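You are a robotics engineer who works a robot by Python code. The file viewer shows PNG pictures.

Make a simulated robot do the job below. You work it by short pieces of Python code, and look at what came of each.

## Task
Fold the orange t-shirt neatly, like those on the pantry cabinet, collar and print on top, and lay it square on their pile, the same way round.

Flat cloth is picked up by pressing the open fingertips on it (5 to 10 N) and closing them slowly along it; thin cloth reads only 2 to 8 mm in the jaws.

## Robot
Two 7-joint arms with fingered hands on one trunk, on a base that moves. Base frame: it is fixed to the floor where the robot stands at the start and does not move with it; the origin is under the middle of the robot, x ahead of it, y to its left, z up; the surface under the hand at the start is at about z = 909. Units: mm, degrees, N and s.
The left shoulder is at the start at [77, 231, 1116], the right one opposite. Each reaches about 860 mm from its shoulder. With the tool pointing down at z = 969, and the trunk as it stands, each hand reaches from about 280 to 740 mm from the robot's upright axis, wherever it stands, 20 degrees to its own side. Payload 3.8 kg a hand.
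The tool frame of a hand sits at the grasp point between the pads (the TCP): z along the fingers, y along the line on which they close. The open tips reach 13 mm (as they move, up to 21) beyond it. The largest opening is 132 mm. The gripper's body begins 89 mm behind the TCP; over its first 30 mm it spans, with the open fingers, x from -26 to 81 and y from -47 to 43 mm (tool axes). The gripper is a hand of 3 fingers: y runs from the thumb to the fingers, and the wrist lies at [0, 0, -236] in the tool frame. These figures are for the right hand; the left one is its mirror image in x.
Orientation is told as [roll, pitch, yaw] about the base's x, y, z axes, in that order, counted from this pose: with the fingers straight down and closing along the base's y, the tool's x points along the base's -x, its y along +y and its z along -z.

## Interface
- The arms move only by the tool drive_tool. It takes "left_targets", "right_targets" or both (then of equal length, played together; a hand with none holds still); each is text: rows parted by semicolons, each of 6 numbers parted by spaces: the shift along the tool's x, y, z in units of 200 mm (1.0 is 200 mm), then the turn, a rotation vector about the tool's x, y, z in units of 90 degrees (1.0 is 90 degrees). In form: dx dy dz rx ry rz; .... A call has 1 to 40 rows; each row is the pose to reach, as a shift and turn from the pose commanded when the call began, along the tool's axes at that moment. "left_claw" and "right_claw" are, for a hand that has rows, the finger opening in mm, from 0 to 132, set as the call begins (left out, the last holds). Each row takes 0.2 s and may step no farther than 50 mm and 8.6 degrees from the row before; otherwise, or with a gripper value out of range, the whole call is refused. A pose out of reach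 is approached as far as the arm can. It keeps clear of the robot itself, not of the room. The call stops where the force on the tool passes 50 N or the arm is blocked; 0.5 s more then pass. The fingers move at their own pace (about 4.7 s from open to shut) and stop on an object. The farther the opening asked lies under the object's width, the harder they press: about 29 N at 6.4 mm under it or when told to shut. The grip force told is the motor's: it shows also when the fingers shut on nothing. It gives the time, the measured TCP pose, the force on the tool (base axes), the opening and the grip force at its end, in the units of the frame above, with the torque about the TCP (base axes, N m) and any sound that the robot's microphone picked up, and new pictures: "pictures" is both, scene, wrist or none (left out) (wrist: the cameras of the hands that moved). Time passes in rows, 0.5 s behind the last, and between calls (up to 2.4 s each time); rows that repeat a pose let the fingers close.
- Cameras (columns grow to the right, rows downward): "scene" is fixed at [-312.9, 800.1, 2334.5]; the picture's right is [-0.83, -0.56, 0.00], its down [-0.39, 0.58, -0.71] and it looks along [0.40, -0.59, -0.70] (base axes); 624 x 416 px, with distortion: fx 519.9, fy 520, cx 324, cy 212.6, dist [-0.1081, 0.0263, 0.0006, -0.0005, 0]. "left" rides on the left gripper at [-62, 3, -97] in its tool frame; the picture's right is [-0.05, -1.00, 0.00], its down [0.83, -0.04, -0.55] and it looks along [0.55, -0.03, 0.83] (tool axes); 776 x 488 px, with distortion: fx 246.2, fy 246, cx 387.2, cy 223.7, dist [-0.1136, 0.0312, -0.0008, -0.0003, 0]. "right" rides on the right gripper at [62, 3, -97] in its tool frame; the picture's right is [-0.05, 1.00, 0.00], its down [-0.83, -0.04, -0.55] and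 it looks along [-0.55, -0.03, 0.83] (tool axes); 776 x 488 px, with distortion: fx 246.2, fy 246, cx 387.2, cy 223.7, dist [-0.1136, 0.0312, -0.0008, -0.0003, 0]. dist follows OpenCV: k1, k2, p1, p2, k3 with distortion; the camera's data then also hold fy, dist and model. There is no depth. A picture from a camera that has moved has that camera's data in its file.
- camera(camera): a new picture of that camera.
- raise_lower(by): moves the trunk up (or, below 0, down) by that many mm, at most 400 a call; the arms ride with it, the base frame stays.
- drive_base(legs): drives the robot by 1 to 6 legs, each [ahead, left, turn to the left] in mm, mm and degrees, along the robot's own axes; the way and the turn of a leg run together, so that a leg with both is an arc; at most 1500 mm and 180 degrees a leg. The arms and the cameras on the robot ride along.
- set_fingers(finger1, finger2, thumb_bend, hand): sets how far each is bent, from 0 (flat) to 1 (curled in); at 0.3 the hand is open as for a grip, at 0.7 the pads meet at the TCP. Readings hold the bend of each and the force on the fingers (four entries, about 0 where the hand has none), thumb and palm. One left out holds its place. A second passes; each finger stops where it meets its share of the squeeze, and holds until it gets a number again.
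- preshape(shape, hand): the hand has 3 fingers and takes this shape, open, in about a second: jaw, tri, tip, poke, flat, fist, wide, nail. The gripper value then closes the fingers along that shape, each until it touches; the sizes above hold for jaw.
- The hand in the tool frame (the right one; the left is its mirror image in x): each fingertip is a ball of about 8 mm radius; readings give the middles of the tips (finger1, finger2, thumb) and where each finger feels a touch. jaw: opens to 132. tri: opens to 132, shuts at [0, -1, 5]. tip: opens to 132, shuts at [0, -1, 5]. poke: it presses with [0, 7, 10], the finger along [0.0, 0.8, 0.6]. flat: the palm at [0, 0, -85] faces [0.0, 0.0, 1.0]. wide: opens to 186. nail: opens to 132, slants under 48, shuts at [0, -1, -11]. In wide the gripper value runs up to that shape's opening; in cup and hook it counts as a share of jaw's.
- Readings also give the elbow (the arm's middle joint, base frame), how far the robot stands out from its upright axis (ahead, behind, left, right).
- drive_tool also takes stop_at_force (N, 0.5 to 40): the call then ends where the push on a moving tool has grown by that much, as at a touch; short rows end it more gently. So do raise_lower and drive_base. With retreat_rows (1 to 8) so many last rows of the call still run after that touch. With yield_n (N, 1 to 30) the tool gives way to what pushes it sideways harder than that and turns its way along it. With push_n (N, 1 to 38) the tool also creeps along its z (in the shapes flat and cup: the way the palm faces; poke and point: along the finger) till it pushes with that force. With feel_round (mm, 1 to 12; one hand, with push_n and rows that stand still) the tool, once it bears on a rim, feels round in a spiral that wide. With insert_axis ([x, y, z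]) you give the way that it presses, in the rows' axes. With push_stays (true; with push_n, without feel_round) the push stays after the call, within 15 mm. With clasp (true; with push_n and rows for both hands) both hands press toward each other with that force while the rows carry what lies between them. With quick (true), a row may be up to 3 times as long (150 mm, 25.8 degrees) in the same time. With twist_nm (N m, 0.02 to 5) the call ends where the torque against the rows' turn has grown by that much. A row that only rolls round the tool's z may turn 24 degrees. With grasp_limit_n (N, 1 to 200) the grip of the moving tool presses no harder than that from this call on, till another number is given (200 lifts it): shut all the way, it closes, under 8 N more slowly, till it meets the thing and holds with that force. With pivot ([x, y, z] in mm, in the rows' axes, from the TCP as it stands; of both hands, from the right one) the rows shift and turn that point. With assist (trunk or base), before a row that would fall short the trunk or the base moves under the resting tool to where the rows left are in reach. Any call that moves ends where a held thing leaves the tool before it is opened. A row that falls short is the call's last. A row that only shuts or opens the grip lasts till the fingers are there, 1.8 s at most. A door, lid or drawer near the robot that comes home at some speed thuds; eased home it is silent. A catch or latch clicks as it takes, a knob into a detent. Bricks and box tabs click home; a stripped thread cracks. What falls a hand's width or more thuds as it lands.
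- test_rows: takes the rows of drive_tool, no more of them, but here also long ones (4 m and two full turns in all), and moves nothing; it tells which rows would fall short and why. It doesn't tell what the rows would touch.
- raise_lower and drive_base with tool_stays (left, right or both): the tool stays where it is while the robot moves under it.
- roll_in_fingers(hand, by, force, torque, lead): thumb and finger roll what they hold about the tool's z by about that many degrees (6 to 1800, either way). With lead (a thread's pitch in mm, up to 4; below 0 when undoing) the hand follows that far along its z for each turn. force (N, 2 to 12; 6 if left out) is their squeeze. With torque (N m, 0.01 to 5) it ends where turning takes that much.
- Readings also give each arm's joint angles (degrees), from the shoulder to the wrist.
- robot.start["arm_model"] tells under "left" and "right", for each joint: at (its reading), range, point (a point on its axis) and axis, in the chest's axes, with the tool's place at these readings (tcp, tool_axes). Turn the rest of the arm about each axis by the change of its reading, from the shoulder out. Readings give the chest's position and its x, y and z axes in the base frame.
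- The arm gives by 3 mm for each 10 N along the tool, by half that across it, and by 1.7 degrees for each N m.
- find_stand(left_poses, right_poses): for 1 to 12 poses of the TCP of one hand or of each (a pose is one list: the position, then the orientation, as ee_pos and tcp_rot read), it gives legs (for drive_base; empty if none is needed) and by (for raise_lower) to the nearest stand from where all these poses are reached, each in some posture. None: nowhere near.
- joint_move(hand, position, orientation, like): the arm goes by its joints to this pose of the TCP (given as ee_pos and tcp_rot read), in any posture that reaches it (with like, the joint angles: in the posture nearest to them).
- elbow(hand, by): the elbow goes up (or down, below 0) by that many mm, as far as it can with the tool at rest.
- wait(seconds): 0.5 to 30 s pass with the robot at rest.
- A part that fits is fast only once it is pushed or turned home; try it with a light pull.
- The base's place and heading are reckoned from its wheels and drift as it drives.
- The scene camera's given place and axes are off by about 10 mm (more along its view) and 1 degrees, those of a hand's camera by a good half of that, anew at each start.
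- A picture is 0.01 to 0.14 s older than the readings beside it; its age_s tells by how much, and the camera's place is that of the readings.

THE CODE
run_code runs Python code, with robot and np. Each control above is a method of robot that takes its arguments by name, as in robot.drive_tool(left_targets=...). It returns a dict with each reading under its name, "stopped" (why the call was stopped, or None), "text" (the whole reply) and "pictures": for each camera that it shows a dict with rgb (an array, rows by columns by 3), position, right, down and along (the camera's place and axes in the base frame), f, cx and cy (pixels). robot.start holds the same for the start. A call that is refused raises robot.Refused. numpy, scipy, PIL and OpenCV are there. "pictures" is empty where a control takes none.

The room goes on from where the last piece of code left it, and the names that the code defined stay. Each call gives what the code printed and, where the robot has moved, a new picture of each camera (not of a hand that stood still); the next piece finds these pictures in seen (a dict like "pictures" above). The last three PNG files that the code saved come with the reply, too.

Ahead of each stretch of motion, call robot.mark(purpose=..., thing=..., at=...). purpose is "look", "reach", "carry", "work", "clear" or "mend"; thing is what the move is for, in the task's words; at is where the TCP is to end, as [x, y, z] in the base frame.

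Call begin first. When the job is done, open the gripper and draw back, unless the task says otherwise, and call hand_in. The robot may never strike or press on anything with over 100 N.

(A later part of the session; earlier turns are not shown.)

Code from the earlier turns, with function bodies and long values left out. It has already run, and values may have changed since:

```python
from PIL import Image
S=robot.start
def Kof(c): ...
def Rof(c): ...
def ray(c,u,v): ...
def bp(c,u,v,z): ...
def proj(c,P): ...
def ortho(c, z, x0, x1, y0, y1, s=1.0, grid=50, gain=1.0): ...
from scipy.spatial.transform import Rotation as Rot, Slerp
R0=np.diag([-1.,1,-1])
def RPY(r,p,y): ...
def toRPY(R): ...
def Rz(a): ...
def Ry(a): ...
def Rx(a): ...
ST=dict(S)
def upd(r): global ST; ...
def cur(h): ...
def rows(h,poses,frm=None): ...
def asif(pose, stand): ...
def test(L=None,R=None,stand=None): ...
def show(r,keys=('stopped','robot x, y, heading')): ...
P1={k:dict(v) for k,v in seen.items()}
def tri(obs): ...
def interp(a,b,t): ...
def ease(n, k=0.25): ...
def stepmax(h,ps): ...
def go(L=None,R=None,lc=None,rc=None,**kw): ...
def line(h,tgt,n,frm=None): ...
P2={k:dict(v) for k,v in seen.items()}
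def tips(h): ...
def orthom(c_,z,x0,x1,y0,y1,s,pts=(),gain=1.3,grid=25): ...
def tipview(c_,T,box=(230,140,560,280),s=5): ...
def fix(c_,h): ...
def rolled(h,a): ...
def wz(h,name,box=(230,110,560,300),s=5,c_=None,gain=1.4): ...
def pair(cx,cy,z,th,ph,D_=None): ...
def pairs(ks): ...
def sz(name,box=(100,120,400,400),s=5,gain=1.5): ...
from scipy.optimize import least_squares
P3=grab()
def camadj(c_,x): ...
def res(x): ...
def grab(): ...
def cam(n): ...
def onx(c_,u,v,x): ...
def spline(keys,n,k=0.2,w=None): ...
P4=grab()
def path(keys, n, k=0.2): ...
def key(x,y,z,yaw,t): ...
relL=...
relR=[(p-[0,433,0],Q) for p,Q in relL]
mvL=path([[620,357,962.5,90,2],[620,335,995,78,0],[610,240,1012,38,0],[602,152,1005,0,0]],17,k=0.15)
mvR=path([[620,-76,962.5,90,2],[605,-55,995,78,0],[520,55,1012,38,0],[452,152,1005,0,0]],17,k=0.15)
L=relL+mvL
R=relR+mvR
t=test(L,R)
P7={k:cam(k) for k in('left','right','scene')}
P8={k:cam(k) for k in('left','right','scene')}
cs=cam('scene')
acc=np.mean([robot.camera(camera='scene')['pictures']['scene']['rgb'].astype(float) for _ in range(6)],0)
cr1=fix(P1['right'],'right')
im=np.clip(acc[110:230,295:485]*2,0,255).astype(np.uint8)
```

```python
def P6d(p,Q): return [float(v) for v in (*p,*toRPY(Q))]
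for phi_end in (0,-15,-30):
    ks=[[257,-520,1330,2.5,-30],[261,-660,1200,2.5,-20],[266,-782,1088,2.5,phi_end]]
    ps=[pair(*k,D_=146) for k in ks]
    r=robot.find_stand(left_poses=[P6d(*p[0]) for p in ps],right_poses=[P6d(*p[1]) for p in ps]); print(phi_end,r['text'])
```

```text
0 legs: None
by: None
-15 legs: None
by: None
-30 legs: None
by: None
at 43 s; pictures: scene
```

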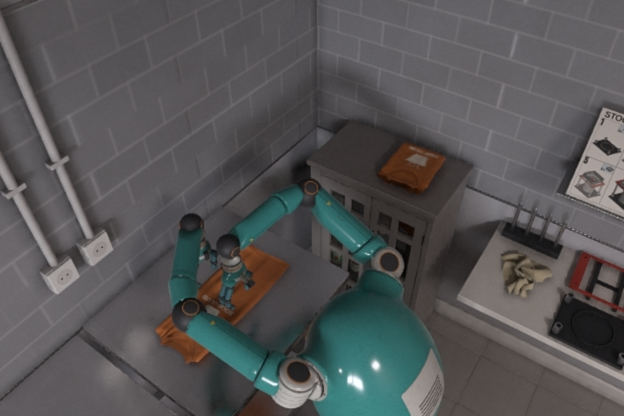

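```python
def fs(ks,D_=146):
    ps=[pair(*k,D_=D_) for k in ks]
    r=robot.find_stand(left_poses=[P6d(*p[0]) for p in ps],right_poses=[P6d(*p[1]) for p in ps]); return r['text'].replace('\n',' ')
for k in ([257,-520,1330,2.5,-30],[257,-520,1330,2.5,-60],[261,-660,1200,2.5,-20],[261,-660,1200,2.5,-50],[266,-782,1088,2.5,0],[266,-782,1088,2.5,-20],[266,-782,1088,2.5,-40],[266,-782,1088,2.5,-60],[266,-560,1088,2.5,0],[266,-680,1088,2.5,0]):
    print(k,fs([k]))
for st in [(30,-150,-70),(50,-180,-80),(20,-120,-65)]:
  for ph in (0,-20,-40):
    ks=[[500,150,1200,0,-10],[257,-520,1330,2.5,-45],[261,-660,1200,2.5,-35],[266,-782,1088,2.5,ph]]
    ps=[pair(*k,D_=146) for k in ks[1:]]
    print(st,ph,test([p[0] for p in ps],[p[1] for p in ps],st).split('left fingertips')[0])
```

```text
[257, -520, 1330, 2.5, -30] legs: [[0.0, -150.0, 0.0], [0.0, 0.0, -60.0]] by: 0.0
[257, -520, 1330, 2.5, -60] legs: [[0.0, -150.0, 0.0], [0.0, 0.0, -60.0]] by: 0.0
[261, -660, 1200, 2.5, -20] legs: [[0.0, -300.0, 0.0], [0.0, 0.0, -60.0]] by: 0.0
[261, -660, 1200, 2.5, -50] legs: [[-75.0, -225.0, 0.0], [0.0, 0.0, -60.0]] by: 0.0
[266, -782, 1088, 2.5, 0] legs: None by: None
[266, -782, 1088, 2.5, -20] legs: [[0.0, -300.0, 0.0], [0.0, 0.0, -60.0]] by: 0.0
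[266, -782, 1088, 2.5, -40] legs: [[0.0, -300.0, 0.0], [0.0, 0.0, -60.0]] by: 0.0
[266, -782, 1088, 2.5, -60] legs: [[-75.0, -300.0, 0.0], [0.0, 0.0, -60.0]] by: 0.0
[266, -560, 1088, 2.5, 0] legs: [[-75.0, -300.0, 0.0], [0.0, 0.0, -60.0]] by: 0.0
[266, -680, 1088, 2.5, 0] legs: [[0.0, -300.0, 0.0], [0.0, 0.0, -60.0]] by: 0.0
(30, -150, -70) 0 left hand would fall short: row 3 (row 3: the arm is stretched; short by 36.0 mm and 8.0 degrees; no clear posture reaches the last pose from here; it does with the base 100.0 mm ahead and 0.0 to the left; it does with the tool turned by [-9.0, -29.0, 0.0] degrees about the base axes; with assist the robot looks for a place from which the rows are in reach)
right hand would fall short: row 1, 3 (row 1: joint 1, 6 at its end (1 is at the shoulder); short by 21.0 mm and 5.0 degrees; no clear posture reaches the last pose from here; it does with the base 100.0 mm ahead and 0.0 to the left; it does with the tool turned by [7.0, -13.0, 0.0] degrees about the base axes; with assist the robot looks for a place from which the rows are in reach)

(30, -150, -70) -20 right hand would fall short: row 1 (row 1: joint 1, 6 at its end (1 is at the shoulder); short by 21.0 mm and 5.0 degrees; another posture of the arm reaches the last pose; with assist the robot looks for a place from which the rows are in reach)

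(30, -150, -70) -40 right hand would fall short: row 1 (row 1: joint 1, 6 at its end (1 is at the shoulder); short by 21.0 mm and 5.0 degrees; another posture of the arm reaches the last pose; with assist the robot looks for a place from which the rows are in reach)

(50, -180, -80) 0 right hand would fall short: row 1, 3 (row 1: joint 1, 6 at its end (1 is at the shoulder); short by 18.0 mm and 4.0 degrees; no clear posture reaches the last pose from here; it does with the base 71.0 mm ahead and 71.0 to the left; it does with the tool turned by [30.0, -4.0, 0.0] degrees about the base axes; with assist the robot looks for a place from which the rows are in reach)

(50, -180, -80) -20 right hand would fall short: row 1 (row 1: joint 1, 6 at its end (1 is at the shoulder); short by 18.0 mm and 4.0 degrees; the last pose is in reach with the trunk moved by -150.0 mm; with assist the robot looks for a place from which the rows are in reach)

(50, -180, -80) -40 right hand would fall short: row 1 (row 1: joint 1, 6 at its end (1 is at the shoulder); short by 18.0 mm and 4.0 degrees; the last pose is in reach with the trunk moved by -150.0 mm; with assist the robot looks for a place from which the rows are in reach)

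(20, -120, -65) 0 left hand would fall short: row 3 (row 3: the arm is stretched; short by 73.0 mm and 16.0 degrees; no clear posture reaches the last pose from here; it does with the base 200.0 mm ahead and 0.0 to the left; with assist the robot looks for a place from which the rows are in reach)
right hand would fall short: row 3 (row 3: the arm is stretched; short by 18.0 mm and 4.0 degrees; no clear posture reaches the last pose from here; it does with the base 100.0 mm ahead and 0.0 to the left; it does with the tool turned by [-11.0, -28.0, 0.0] degrees about the base axes; with assist the robot looks for a place from which the rows are in reach)

(20, -120, -65) -20 left hand would fall short: row 3 (row 3: the arm is stretched; short by 16.0 mm and 1.0 degrees; no clear posture reaches the last pose from here; it does with the base 100.0 mm ahead and 0.0 to the left; it does with the tool turned by [-6.0, -14.0, 0.0] degrees about the base axes; with assist the robot looks for a place from which the rows are in reach)

(20, -120, -65) -40 every row is in reach
at 43 s; pictures: scene
```

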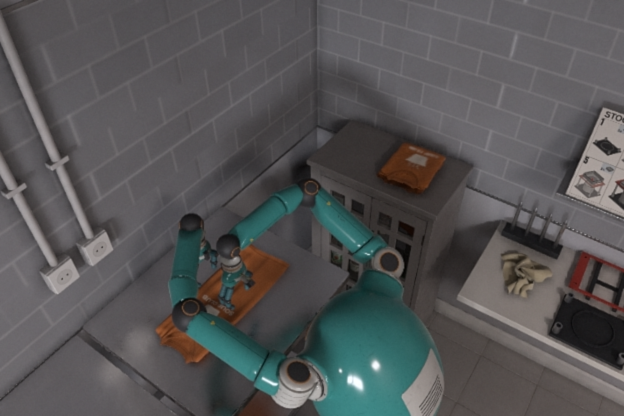

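```python
print(ST['left_fingertips'],ST['right_fingertips'])
L=line('left',([609,155,942],RPY(1.0,0,0)),5); R=line('right',([460,147,942],RPY(0.5,0,2.5)),5)
t=test(L+[([609,155,928],RPY(1.0,0,0))],R+[([460,147,928],RPY(0.5,0,2.5))]); print(t)
if 'every row' in t:
    r=go(L,R)
    r=go([cur('left')]*8,[cur('right')]*8,push_n=8)
    print(ST['left_moment'],ST['right_moment'],tips('left'),tips('right'))
```

```text
[[-12.1, 42.1, 4.5], [11.3, 41.7, 5.1], [-0.2, -43.2, 4.1]] [[12.3, 42.3, 4.4], [-12.5, 41.7, 5.0], [0.2, -44.1, 3.5]]
every row is in reach
left fingertips at the last pose, as now bent (base frame): [[621.0, 197.0, 923.0], [597.0, 197.0, 923.0], [609.0, 112.0, 923.0]]
right fingertips at the last pose, as now bent (base frame): [[446.0, 189.0, 924.0], [470.0, 190.0, 924.0], [462.0, 103.0, 924.0]]
t 43.9 {'stopped': None}
  left [609.3, 154.9, 941.0] [0.9, 0.0, -0.2] F [0.0, 0.4, 0.0] open 68.1 grip 0.0 ff [0.1, 0.0, 0.0, 0.0, 0.0, 0.0] 
     q [122.0, 39.2, -82.0, 67.3, -78.2, 91.2, -36.1] elb [411.0, 375.2, 1167.8]
  right [460.6, 147.5, 942.1] [0.5, -0.1, 2.5] F [0.0, 0.4, 0.2] open 68.1 grip 0.0 ff [0.0, 0.0, 0.0, 0.0, 0.1, 0.0] 
     q [136.3, 36.6, -93.9, 95.0, -66.2, 75.8, 169.8] elb [395.0, -140.0, 1236.8]
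t 45.9 {'stopped': None}
  left [609.0, 154.6, 929.3] [1.1, -0.3, -0.1] F [0.5, 1.1, 8.6] open 68.6 grip 0.0 ff [0.1, 0.0, 0.0, 0.1, 0.1, 0.0] 
     q [120.9, 39.0, -82.4, 67.9, -79.2, 90.1, -35.7] elb [411.9, 375.9, 1161.9]
  right [460.2, 147.6, 928.9] [0.8, -0.2, 2.4] F [0.5, -0.7, 7.9] open 67.9 grip 0.0 ff [0.1, 0.1, 0.1, 0.0, 0.0, 0.1] 
     q [135.1, 36.3, -94.6, 95.7, -67.6, 74.2, 170.5] elb [397.1, -139.8, 1231.1]
[0.08, -0.05, 0.0] [0.08, -0.04, -0.01] [[621.19275696 196.75741382 925.67244738]
 [597.79561666 196.40984116 924.94236575]
 [608.46034518 112.02009128 922.67881082]] [[446.15040813 189.40564517 925.04811732]
 [470.95539706 189.85319867 924.52637035]
 [461.8590194  103.58402936 924.78393596]]
at 46 s; pictures: scene, right, left
```

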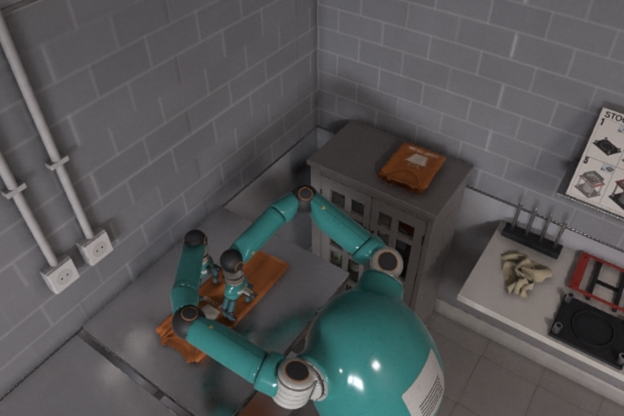

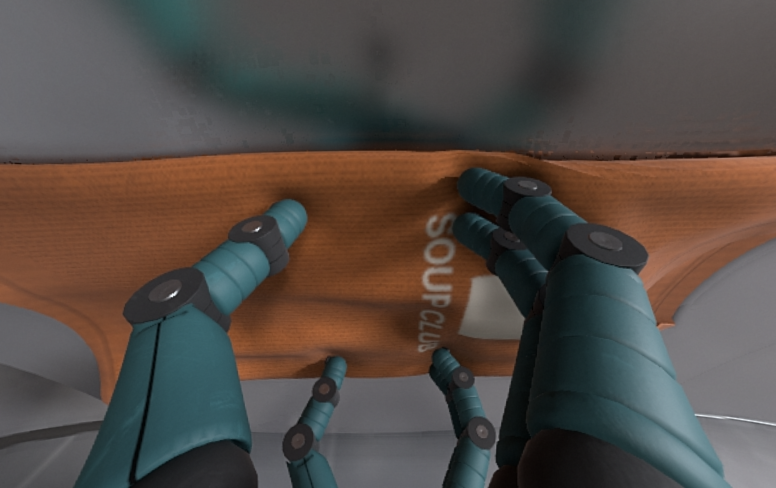

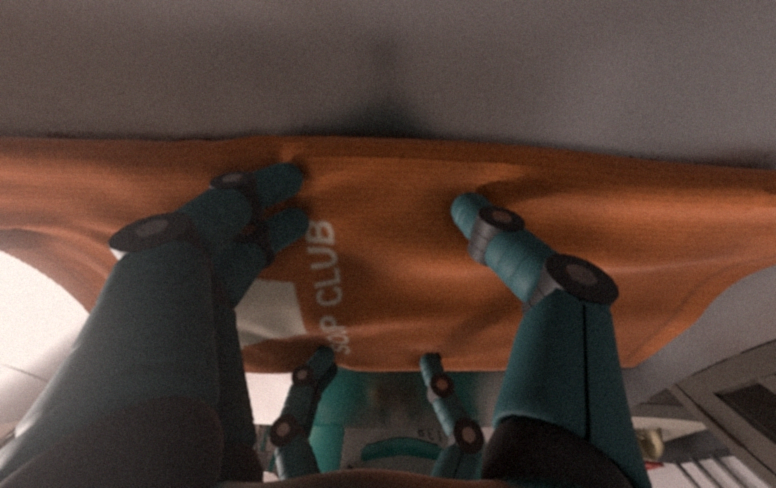

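```python
robot.mark(purpose='work',thing='orange t-shirt',at=[609,155,930])
r=go([rolled('left',0.2)]*15,[rolled('right',0.2)]*15,0,0,push_n=8)
print(ST['left_moment'],ST['right_moment'],ST['left_fingertips'],ST['right_fingertips'])
wz('left','a.png',s=4); _=wz('right','b.png',s=4)
```

```text
t 49.4 {'stopped': None}
  left [608.8, 155.6, 930.1] [0.9, -0.3, -0.1] F [-0.2, 1.6, 7.7] open 5.1 grip 20.0 ff [0.1, 0.1, 0.1, 0.0, 0.0, 0.1] 
     q [120.9, 39.2, -82.2, 68.0, -79.1, 90.1, -35.7] elb [412.1, 377.1, 1162.9]
  right [460.1, 149.4, 930.2] [1.4, -0.2, 2.5] F [0.1, 1.3, 7.8] open 4.7 grip 4.1 ff [0.0, 0.0, 0.0, 0.0, 0.0, 0.2] 
     q [135.0, 36.6, -94.3, 95.8, -67.6, 73.9, 170.4] elb [397.1, -142.1, 1229.9]
[0.0, 0.03, 0.0] [0.0, 0.02, -0.01] [[-11.9, 10.6, 6.0], [12.3, 10.6, 6.4], [0.0, -13.3, 4.4]] [[12.3, 9.7, 6.4], [-12.1, 12.6, 6.1], [0.9, -12.5, 5.4]]
at 50 s; pictures: scene, right, left, a.png, b.png
```

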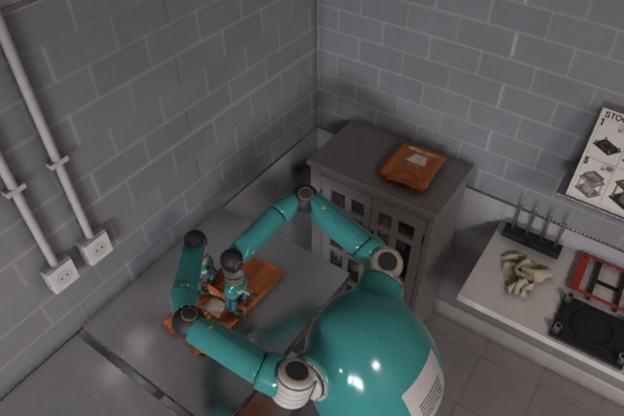

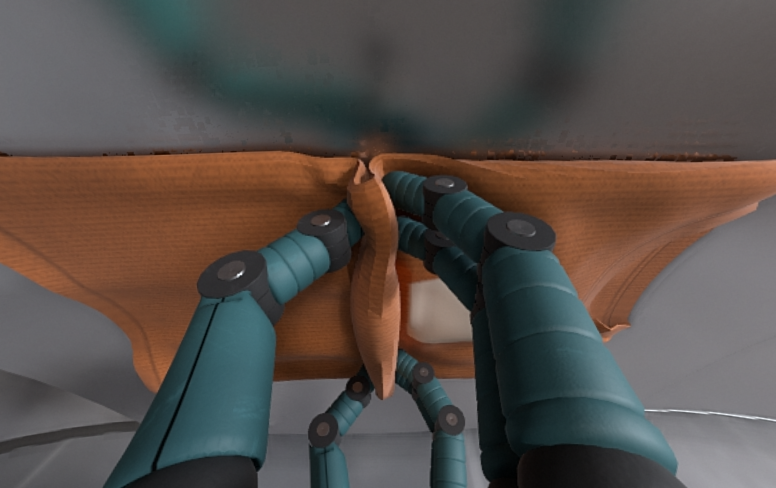

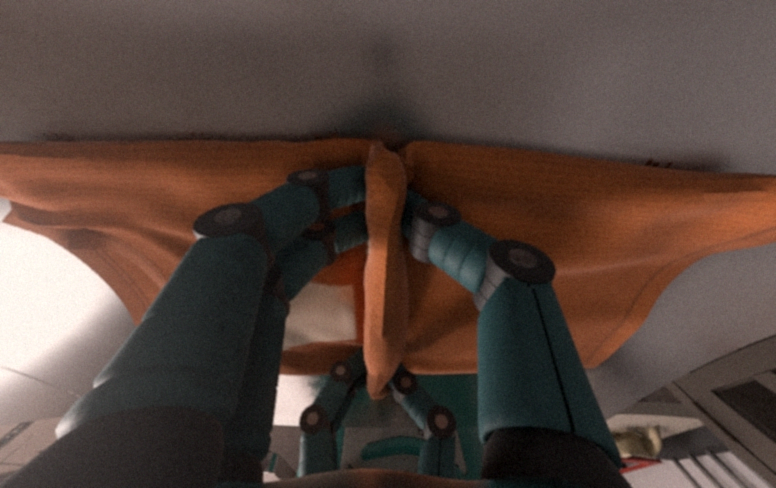

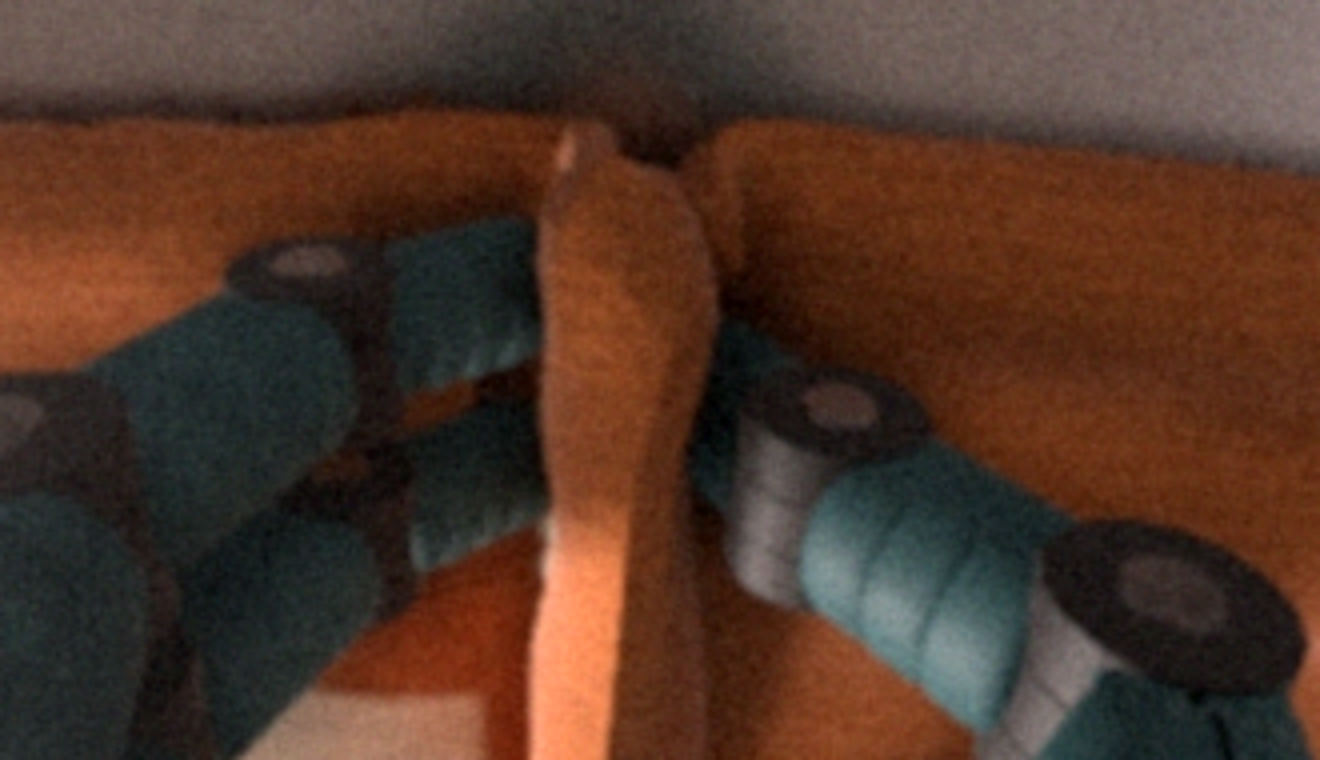

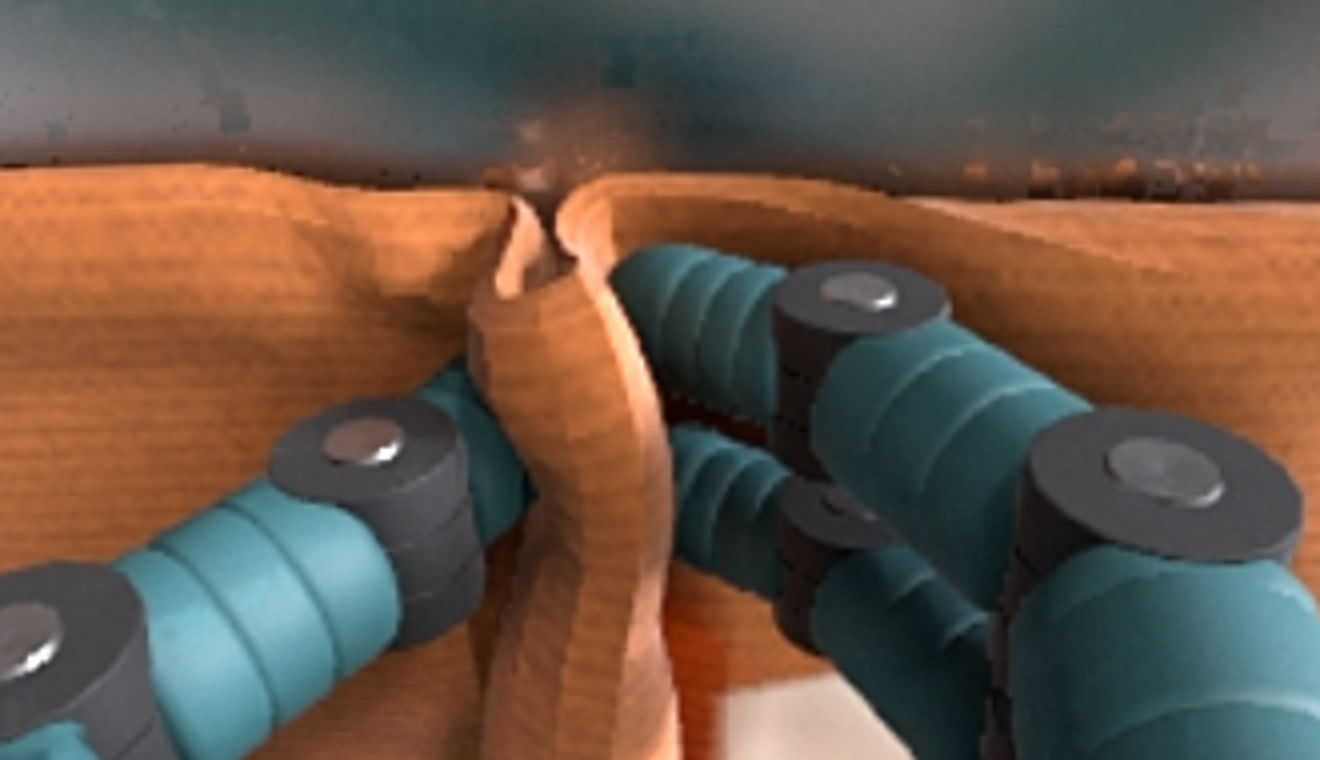

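```python
D=149
def relk(k,stand):
    x,y,a=stand; bx,by,ba=ST['robot x, y, heading']
    p=Rz(ba-a)@(np.array(k[:3],float)-[x,y,0])+[bx,by,0]; return [*p,k[3]+ba-a,k[4]]
for st in [(13,-198,-60),(13,-198,-70),(30,-215,-75)]:
  for ph0,ph1 in [(-55,-20),(-55,-12),(-65,-5)]:
    ks=[[534.5,152,1050,2.4,0],[520,160,1170,20,-15],relk([255,-520,1320,2.5,ph0],st),relk([258,-600,1260,2.5,ph0+8],st),relk([262,-700,1165,2.5,(ph0+ph1)/2+5],st),relk([266,-782,1088,2.5,ph1],st)]
    L,R=pairs(ks); print(st,ph0,ph1,np.round(ks[2]),test(L,R).split('left fingertips')[0])
```

```text
(13, -198, -60) -55 -20 [ 413.  152. 1320.   63.  -55.] right hand would fall short: row 3, 4 (row 3: joint 1, 6 at its end (1 is at the shoulder); short by 88.0 mm and 29.0 degrees; another posture of the arm reaches the last pose; with assist the robot looks for a place from which the rows are in reach)

(13, -198, -60) -55 -12 [ 413.  152. 1320.   63.  -55.] right hand would fall short: row 3, 4 (row 3: joint 1, 6 at its end (1 is at the shoulder); short by 88.0 mm and 29.0 degrees; another posture of the arm reaches the last pose; with assist the robot looks for a place from which the rows are in reach)

(13, -198, -60) -65 -5 [ 413.  152. 1320.   63.  -65.] left hand would fall short: row 6 (row 6: the arm is stretched; short by 18.0 mm and 4.0 degrees; no clear posture reaches the last pose from here; it does with the base 100.0 mm ahead and 0.0 to the left; it does with the tool turned by [-14.0, -27.0, 0.0] degrees about the base axes; with assist the robot looks for a place from which the rows are in reach)
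right hand would fall short: row 3, 4 (row 3: joint 1, 6 at its end (1 is at the shoulder); short by 97.0 mm and 35.0 degrees; another posture of the arm reaches the last pose; with assist the robot looks for a place from which the rows are in reach)

(13, -198, -70) -55 -20 [ 398.  221. 1320.   73.  -55.] right hand would fall short: row 3, 4 (row 3: joint 1, 6 at its end (1 is at the shoulder); short by 72.0 mm and 28.0 degrees; another posture of the arm reaches the last pose; with assist the robot looks for a place from which the rows are in reach)

(13, -198, -70) -55 -12 [ 398.  221. 1320.   73.  -55.] right hand would fall short: row 3, 4 (row 3: joint 1, 6 at its end (1 is at the shoulder); short by 72.0 mm and 28.0 degrees; another posture of the arm reaches the last pose; with assist the robot looks for a place from which the rows are in reach)

(13, -198, -70) -65 -5 [ 398.  221. 1320.   73.  -65.] right hand would fall short: row 3, 4 (row 3: joint 1, 6 at its end (1 is at the shoulder); short by 83.0 mm and 35.0 degrees; another posture of the arm reaches the last pose; with assist the robot looks for a place from which the rows are in reach)

(30, -215, -75) -55 -20 [ 366.  242. 1320.   78.  -55.] right hand would fall short: row 3, 4 (row 3: joint 1, 6 at its end (1 is at the shoulder); short by 79.0 mm and 29.0 degrees; the last pose is in reach with the trunk moved by -100.0 mm; with assist the robot looks for a place from which the rows are in reach)

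(30, -215, -75) -55 -12 [ 366.  242. 1320.   78.  -55.] right hand would fall short: row 3, 4 (row 3: joint 1, 6 at its end (1 is at the shoulder); short by 79.0 mm and 29.0 degrees; the last pose is in reach with the trunk moved by -100.0 mm; with assist the robot looks for a place from which the rows are in reach)

(30, -215, -75) -65 -5 [ 366.  242. 1320.   78.  -65.] right hand would fall short: row 3, 4 (row 3: joint 1, 6 at its end (1 is at the shoulder); short by 90.0 mm and 36.0 degrees; the last pose is in reach with the trunk moved by -100.0 mm; with assist the robot looks for a place from which the rows are in reach)
at 50 s; pictures: scene
```

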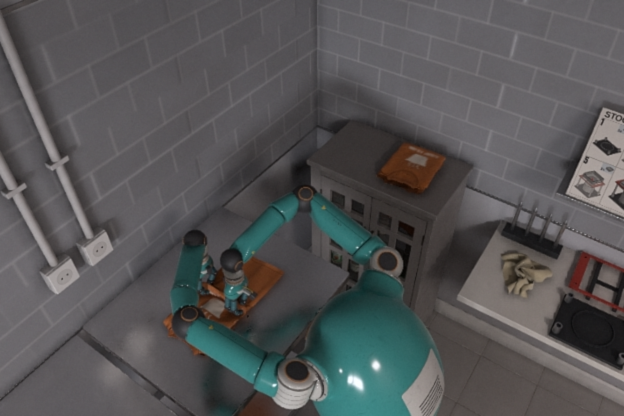

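```python
AM=S['arm_model']
def fk(h,q):
    m=AM[h]; Q=np.eye(3); t=np.zeros(3)
    for i in range(7):
        Ri=Rot.from_rotvec(np.array(m['axis'][i])*np.radians(q[i]-m['at'][i])).as_matrix(); pt=np.array(m['point'][i])
        t=t+Q@(pt-Ri@pt); Q=Q@Ri
    return Q@np.array(m['tcp'])+t, Q@np.array(m['tool_axes']).T
CP=np.array(ST['chest position']); CA=np.array(ST['chest axes']).T
p,Q=fk('right',ST['right_joint angles']); print(CP+CA@p,ST['right_ee_pos'],np.round(toRPY(CA@Q),1),CP,CA)
def ik(h,pose,q0,marg=3):
    rg=np.array(AM[h]['range']); pt=CA.T@(pose[0]-CP); Qt=CA.T@pose[1]
    def f(q):
        p,Q=fk(h,q); return np.r_[p-pt,200*Rot.from_matrix(Qt.T@Q).as_rotvec(),0.01*(q-q0)]
    s=least_squares(f,np.clip(q0,rg[:,0]+marg+.1,rg[:,1]-marg-.1),bounds=(rg[:,0]+marg,rg[:,1]-marg),max_nfev=60); return s.x,np.linalg.norm(s.fun[:6])
q0={'left':np.array([150,70,-75,90,-80,100,30.]),'right':np.array([150,60,-75,90,-80,100,80.])}
for st in [(13,-198,-60),(13,-198,-72)]:
  for y,z in [(-530,1295),(-600,1245),(-690,1165),(-782,1088)]:
    out=[]
    for ph in (0,-10,-20,-30,-40,-50,-60,-75):
        l,r_=pair(*relk([260,y,z,2.5,ph],st)); out.append((ph,round(ik('left',l,q0['left'])[1]),round(ik('right',r_,q0['right'])[1])))
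    print(st,y,z,out)
```

```text
[460.37276366 149.17216252 929.78580276] [460.1, 149.4, 930.2] [ 1.4 -0.2  2.4] [  49.6  100.1 1094.4] [[ 9.098e-01 -4.300e-03  4.151e-01]
 [ 3.800e-03  1.000e+00  1.900e-03]
 [-4.151e-01 -2.000e-04  9.098e-01]]
(13, -198, -60) -530 1295 [(0, 19, 12), (-10, 0, 15), (-20, 0, 20), (-30, 0, 26), (-40, 0, 34), (-50, 0, 42), (-60, 0, 52), (-75, 0, 69)]
(13, -198, -60) -600 1245 [(0, 0, 0), (-10, 0, 0), (-20, 0, 0), (-30, 0, 0), (-40, 0, 0), (-50, 0, 0), (-60, 0, 6), (-75, 0, 25)]
(13, -198, -60) -690 1165 [(0, 0, 0), (-10, 0, 0), (-20, 0, 0), (-30, 0, 0), (-40, 0, 0), (-50, 0, 0), (-60, 0, 0), (-75, 0, 0)]
(13, -198, -60) -782 1088 [(0, 29, 0), (-10, 2, 0), (-20, 0, 0), (-30, 0, 0), (-40, 0, 0), (-50, 0, 0), (-60, 0, 0), (-75, 0, 0)]
(13, -198, -72) -530 1295 [(0, 36, 14), (-10, 14, 12), (-20, 0, 12), (-30, 0, 14), (-40, 0, 17), (-50, 0, 23), (-60, 0, 30), (-75, 0, 44)]
(13, -198, -72) -600 1245 [(0, 0, 0), (-10, 0, 0), (-20, 0, 0), (-30, 0, 0), (-40, 0, 0), (-50, 0, 0), (-60, 0, 0), (-75, 0, 0)]
(13, -198, -72) -690 1165 [(0, 0, 0), (-10, 0, 0), (-20, 0, 0), (-30, 0, 0), (-40, 0, 0), (-50, 0, 0), (-60, 0, 0), (-75, 0, 0)]
(13, -198, -72) -782 1088 [(0, 0, 0), (-10, 0, 0), (-20, 0, 0), (-30, 0, 0), (-40, 0, 0), (-50, 0, 0), (-60, 0, 0), (-75, 0, 0)]
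at 50 s; pictures: none, as the robot has not moved
```

```python
def err(k,st,marg=2):
    l,r_=pair(*relk(k,st)); return round(ik('left',l,q0['left'],marg)[1]),round(ik('right',r_,q0['right'],marg)[1])
for st in [(13,-198,-60),(13,-170,-60),(13,-150,-60),(-20,-190,-60),(-20,-170,-65),(13,-170,-70),(13,-150,-70),(-20,-190,-70),(-40,-200,-62),(40,-160,-75)]:
    print(st,'start',[(ph,err([257,-545,1300,2.5,ph],st)) for ph in(-10,-20,-30,-40)],'end',[(ph,err([266,-782,1088,2.5,ph],st,12)) for ph in(-10,-20,-30)])
```

```text
(13, -198, -60) start [(-10, (0, 12)), (-20, (0, 15)), (-30, (0, 20)), (-40, (0, 26))] end [(-10, (3, 0)), (-20, (0, 0)), (-30, (0, 0))]
(13, -170, -60) start [(-10, (0, 10)), (-20, (0, 11)), (-30, (0, 13)), (-40, (0, 17))] end [(-10, (20, 0)), (-20, (0, 0)), (-30, (0, 0))]
(13, -150, -60) start [(-10, (0, 9)), (-20, (0, 7)), (-30, (0, 8)), (-40, (0, 10))] end [(-10, (32, 0)), (-20, (6, 0)), (-30, (0, 0))]
(-20, -190, -60) start [(-10, (0, 11)), (-20, (0, 11)), (-30, (0, 14)), (-40, (0, 18))] end [(-10, (11, 0)), (-20, (0, 0)), (-30, (0, 0))]
(-20, -170, -65) start [(-10, (0, 8)), (-20, (0, 5)), (-30, (0, 4)), (-40, (0, 5))] end [(-10, (10, 0)), (-20, (0, 0)), (-30, (0, 0))]
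(13, -170, -70) start [(-10, (0, 7)), (-20, (0, 3)), (-30, (0, 1)), (-40, (0, 1))] end [(-10, (0, 0)), (-20, (0, 0)), (-30, (0, 0))]
(13, -150, -70) start [(-10, (0, 6)), (-20, (0, 0)), (-30, (0, 0)), (-40, (0, 0))] end [(-10, (6, 0)), (-20, (0, 0)), (-30, (0, 0))]
(-20, -190, -70) start [(-10, (5, 11)), (-20, (0, 7)), (-30, (0, 6)), (-40, (0, 6))] end [(-10, (0, 0)), (-20, (0, 0)), (-30, (0, 0))]
(-40, -200, -62) start [(-10, (0, 11)), (-20, (0, 11)), (-30, (0, 13)), (-40, (0, 16))] end [(-10, (3, 0)), (-20, (0, 0)), (-30, (0, 0))]
(40, -160, -75) start [(-10, (3, 5)), (-20, (0, 0)), (-30, (0, 0)), (-40, (0, 0))] end [(-10, (0, 0)), (-20, (0, 0)), (-30, (0, 0))]
at 50 s; pictures: none, as the robot has not moved
```

```python
ims=[orthom(c_,60,-400,450,-450,550,0.9,gain=2.0,grid=50) for c_ in (P4['right'],P4['left'],fix(P2['right'],'right'),P3['right'])]
W,H=ims[0].size; I=Image.new('RGB',(2*W,2*H))
for i,m in enumerate(ims): I.paste(m,((i%2)*W,(i//2)*H))
I.save('a.png')
```

```text
at 50 s; pictures: a.png
```

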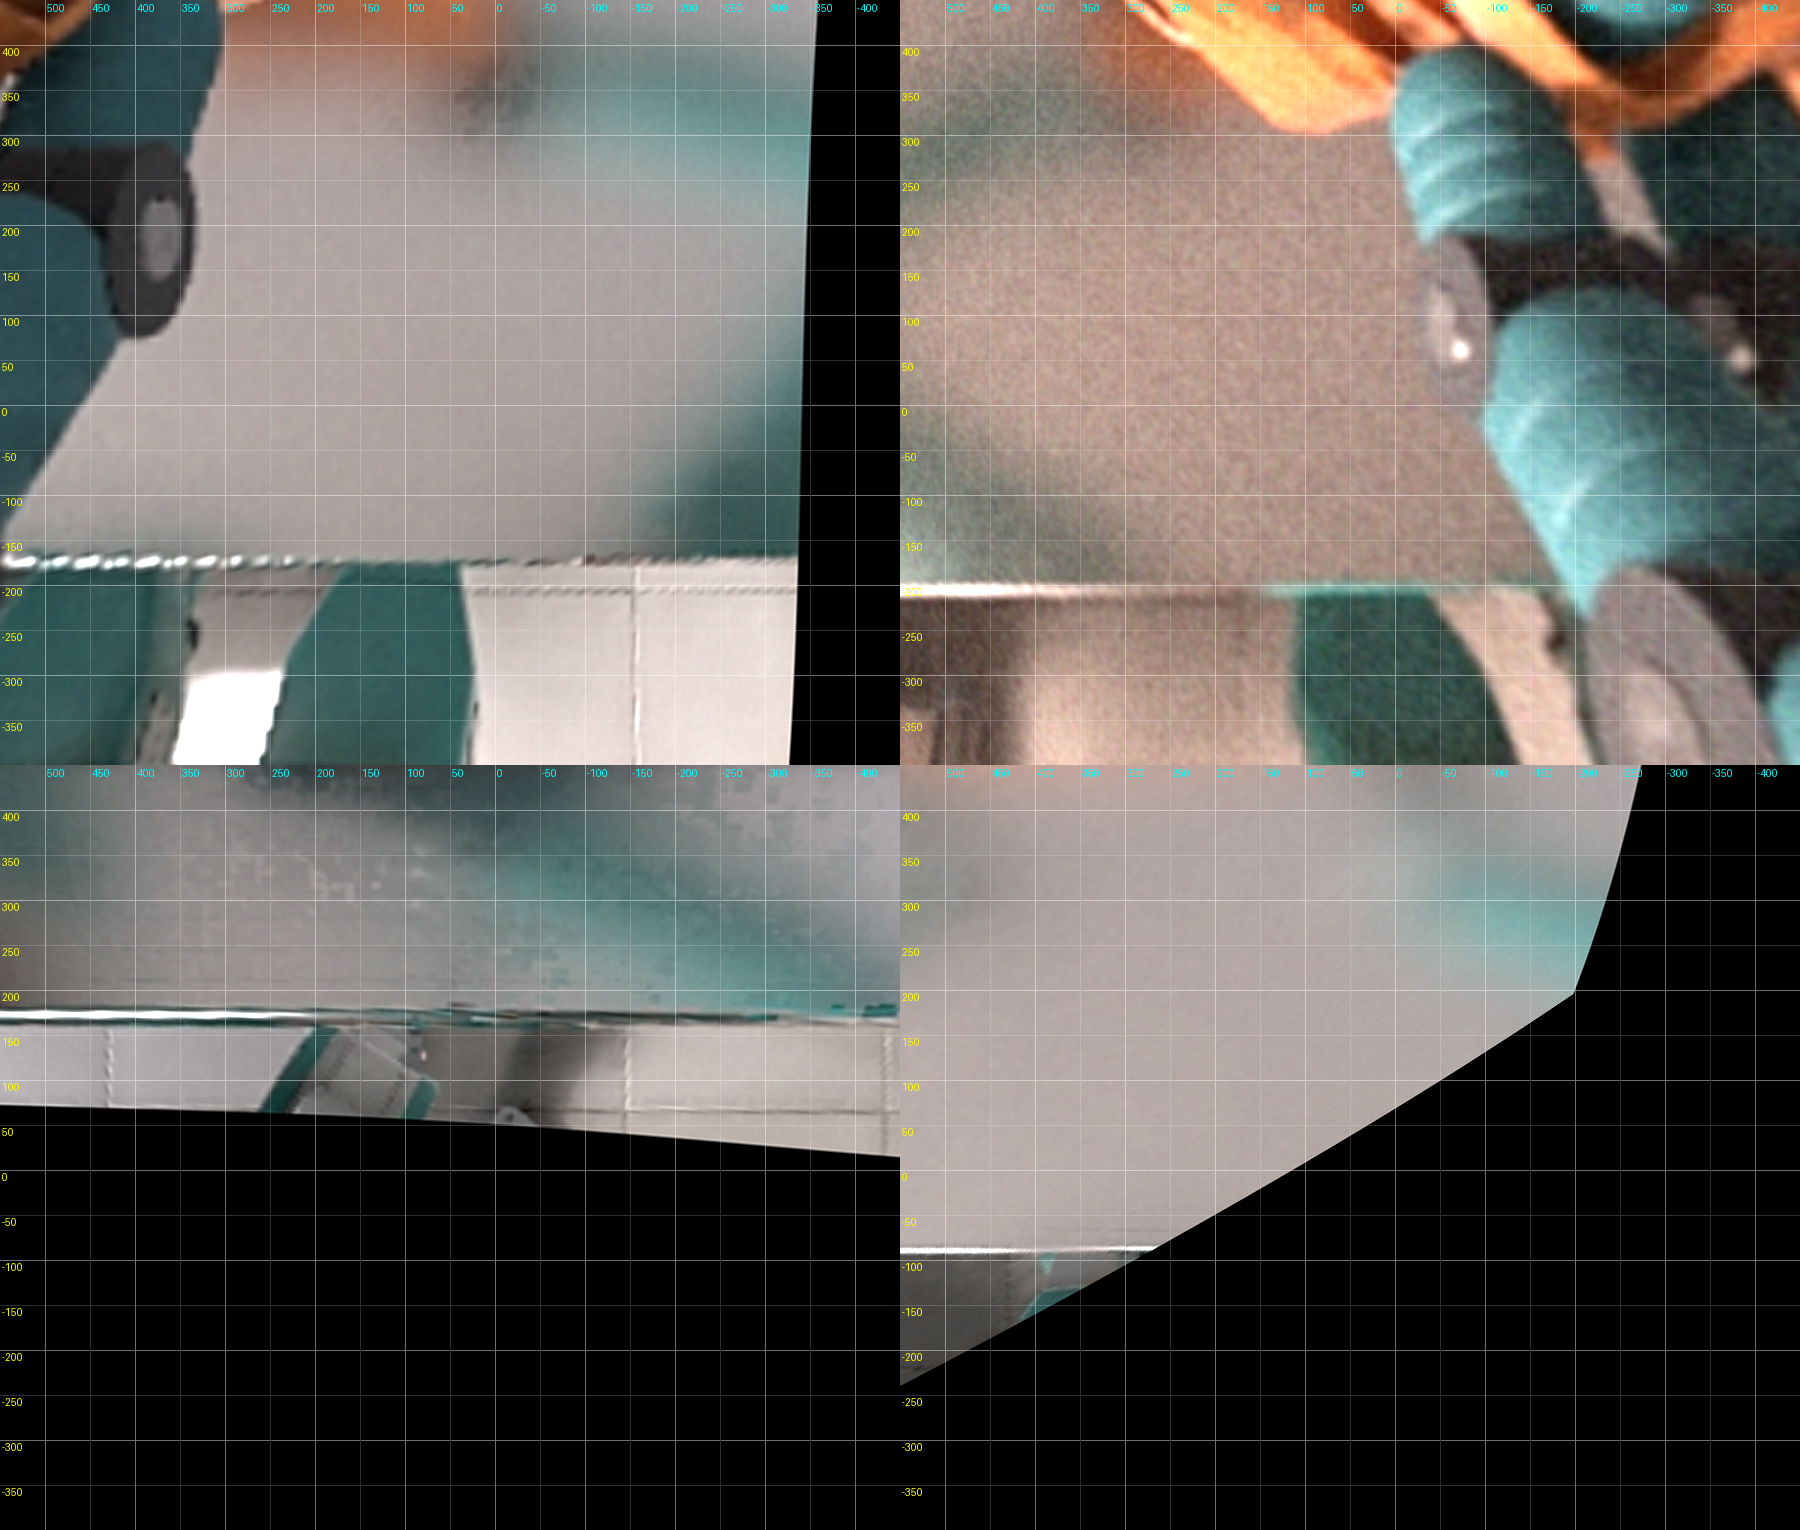

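```python
STAND=(15,-150,-72)
kc=relk([257,-525,1308,2.5,-30],STAND); print(np.round(kc))
ks=spline([[534.5,152.5,933,2.4,1],[534.5,152.5,1000,2.4,0],[532,154,1100,5,-2],[515,168,1190,24,-12],[480,195,1265,53,-23],kc],30,k=0.2,w=[1,1,1,1.6,0])
L,R=pairs(ks); print(stepmax('left',L),stepmax('right',R)); t=test(L,R); print(t)
lay=[relk(k,STAND) for k in([258,-560,1290,2.5,-30],[260,-620,1240,2.5,-28],[263,-700,1165,2.5,-22],[266,-782,1088,2.5,-14])]
L2,R2=pairs(ks[::2]+[ks[-1]]+lay); print(test(L2,R2))
```

```text
[ 444.  218. 1308.   75.  -30.]
(np.float64(20.64776415921522), np.float64(5.914905827619468)) (np.float64(17.954753718415994), np.float64(5.914905827619468))
every row is in reach
left fingertips at the last pose, as now bent (base frame): [[463.0, 300.0, 1295.0], [457.0, 277.0, 1296.0], [478.0, 284.0, 1307.0]]
right fingertips at the last pose, as now bent (base frame): [[419.0, 137.0, 1296.0], [424.0, 160.0, 1296.0], [438.0, 144.0, 1306.0]]
every row is in reach
left fingertips at the last pose, as now bent (base frame): [[707.0, 233.0, 1076.0], [702.0, 209.0, 1076.0], [724.0, 215.0, 1082.0]]
right fingertips at the last pose, as now bent (base frame): [[664.0, 66.0, 1077.0], [669.0, 89.0, 1077.0], [684.0, 73.0, 1082.0]]
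at 50 s; pictures: scene
```

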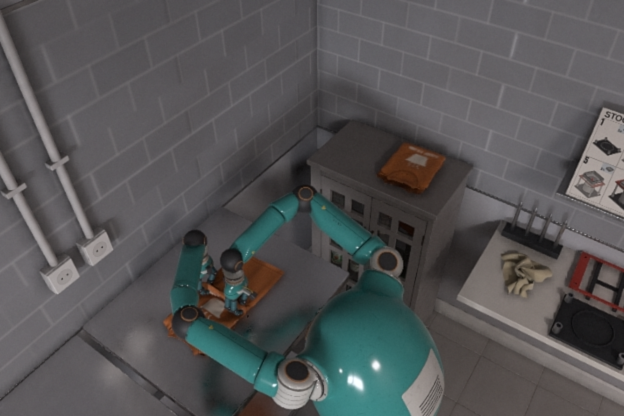

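```python
robot.mark(purpose='carry',thing='orange t-shirt',at=[340,-779,1088])
ks1=spline([[534.5,152.5,933,2.4,1],[534.5,152.5,1000,2.4,0],[532,154,1110,3,-2]],12,k=0.25)
L,R=pairs(ks1); r=go(L,R)
wz('left','a.png',box=(130,60,630,420),s=3); _=wz('right','b.png',box=(130,60,630,420),s=3)
```

```text
t 53.0 {'stopped': None}
  left [607.4, 157.1, 1105.9] [-1.4, 0.3, 3.3] F [-0.2, 0.1, -0.3] open 5.9 grip 29.0 ff [0.1, 0.1, 0.0, 0.0, 0.0, 0.0] 
     q [135.6, 36.5, -76.8, 49.4, -72.9, 107.3, -41.1] elb [391.2, 342.1, 1241.9]
  right [458.3, 149.6, 1105.9] [-2.5, 0.2, 3.1] F [0.4, 0.1, 0.3] open 4.2 grip 29.0 ff [0.0, 0.0, 0.0, 0.0, 0.1, 0.1] 
     q [148.7, 35.2, -86.5, 78.1, -55.0, 96.9, 161.8] elb [358.1, -119.2, 1302.1]
at 54 s; pictures: scene, right, left, a.png, b.png
```

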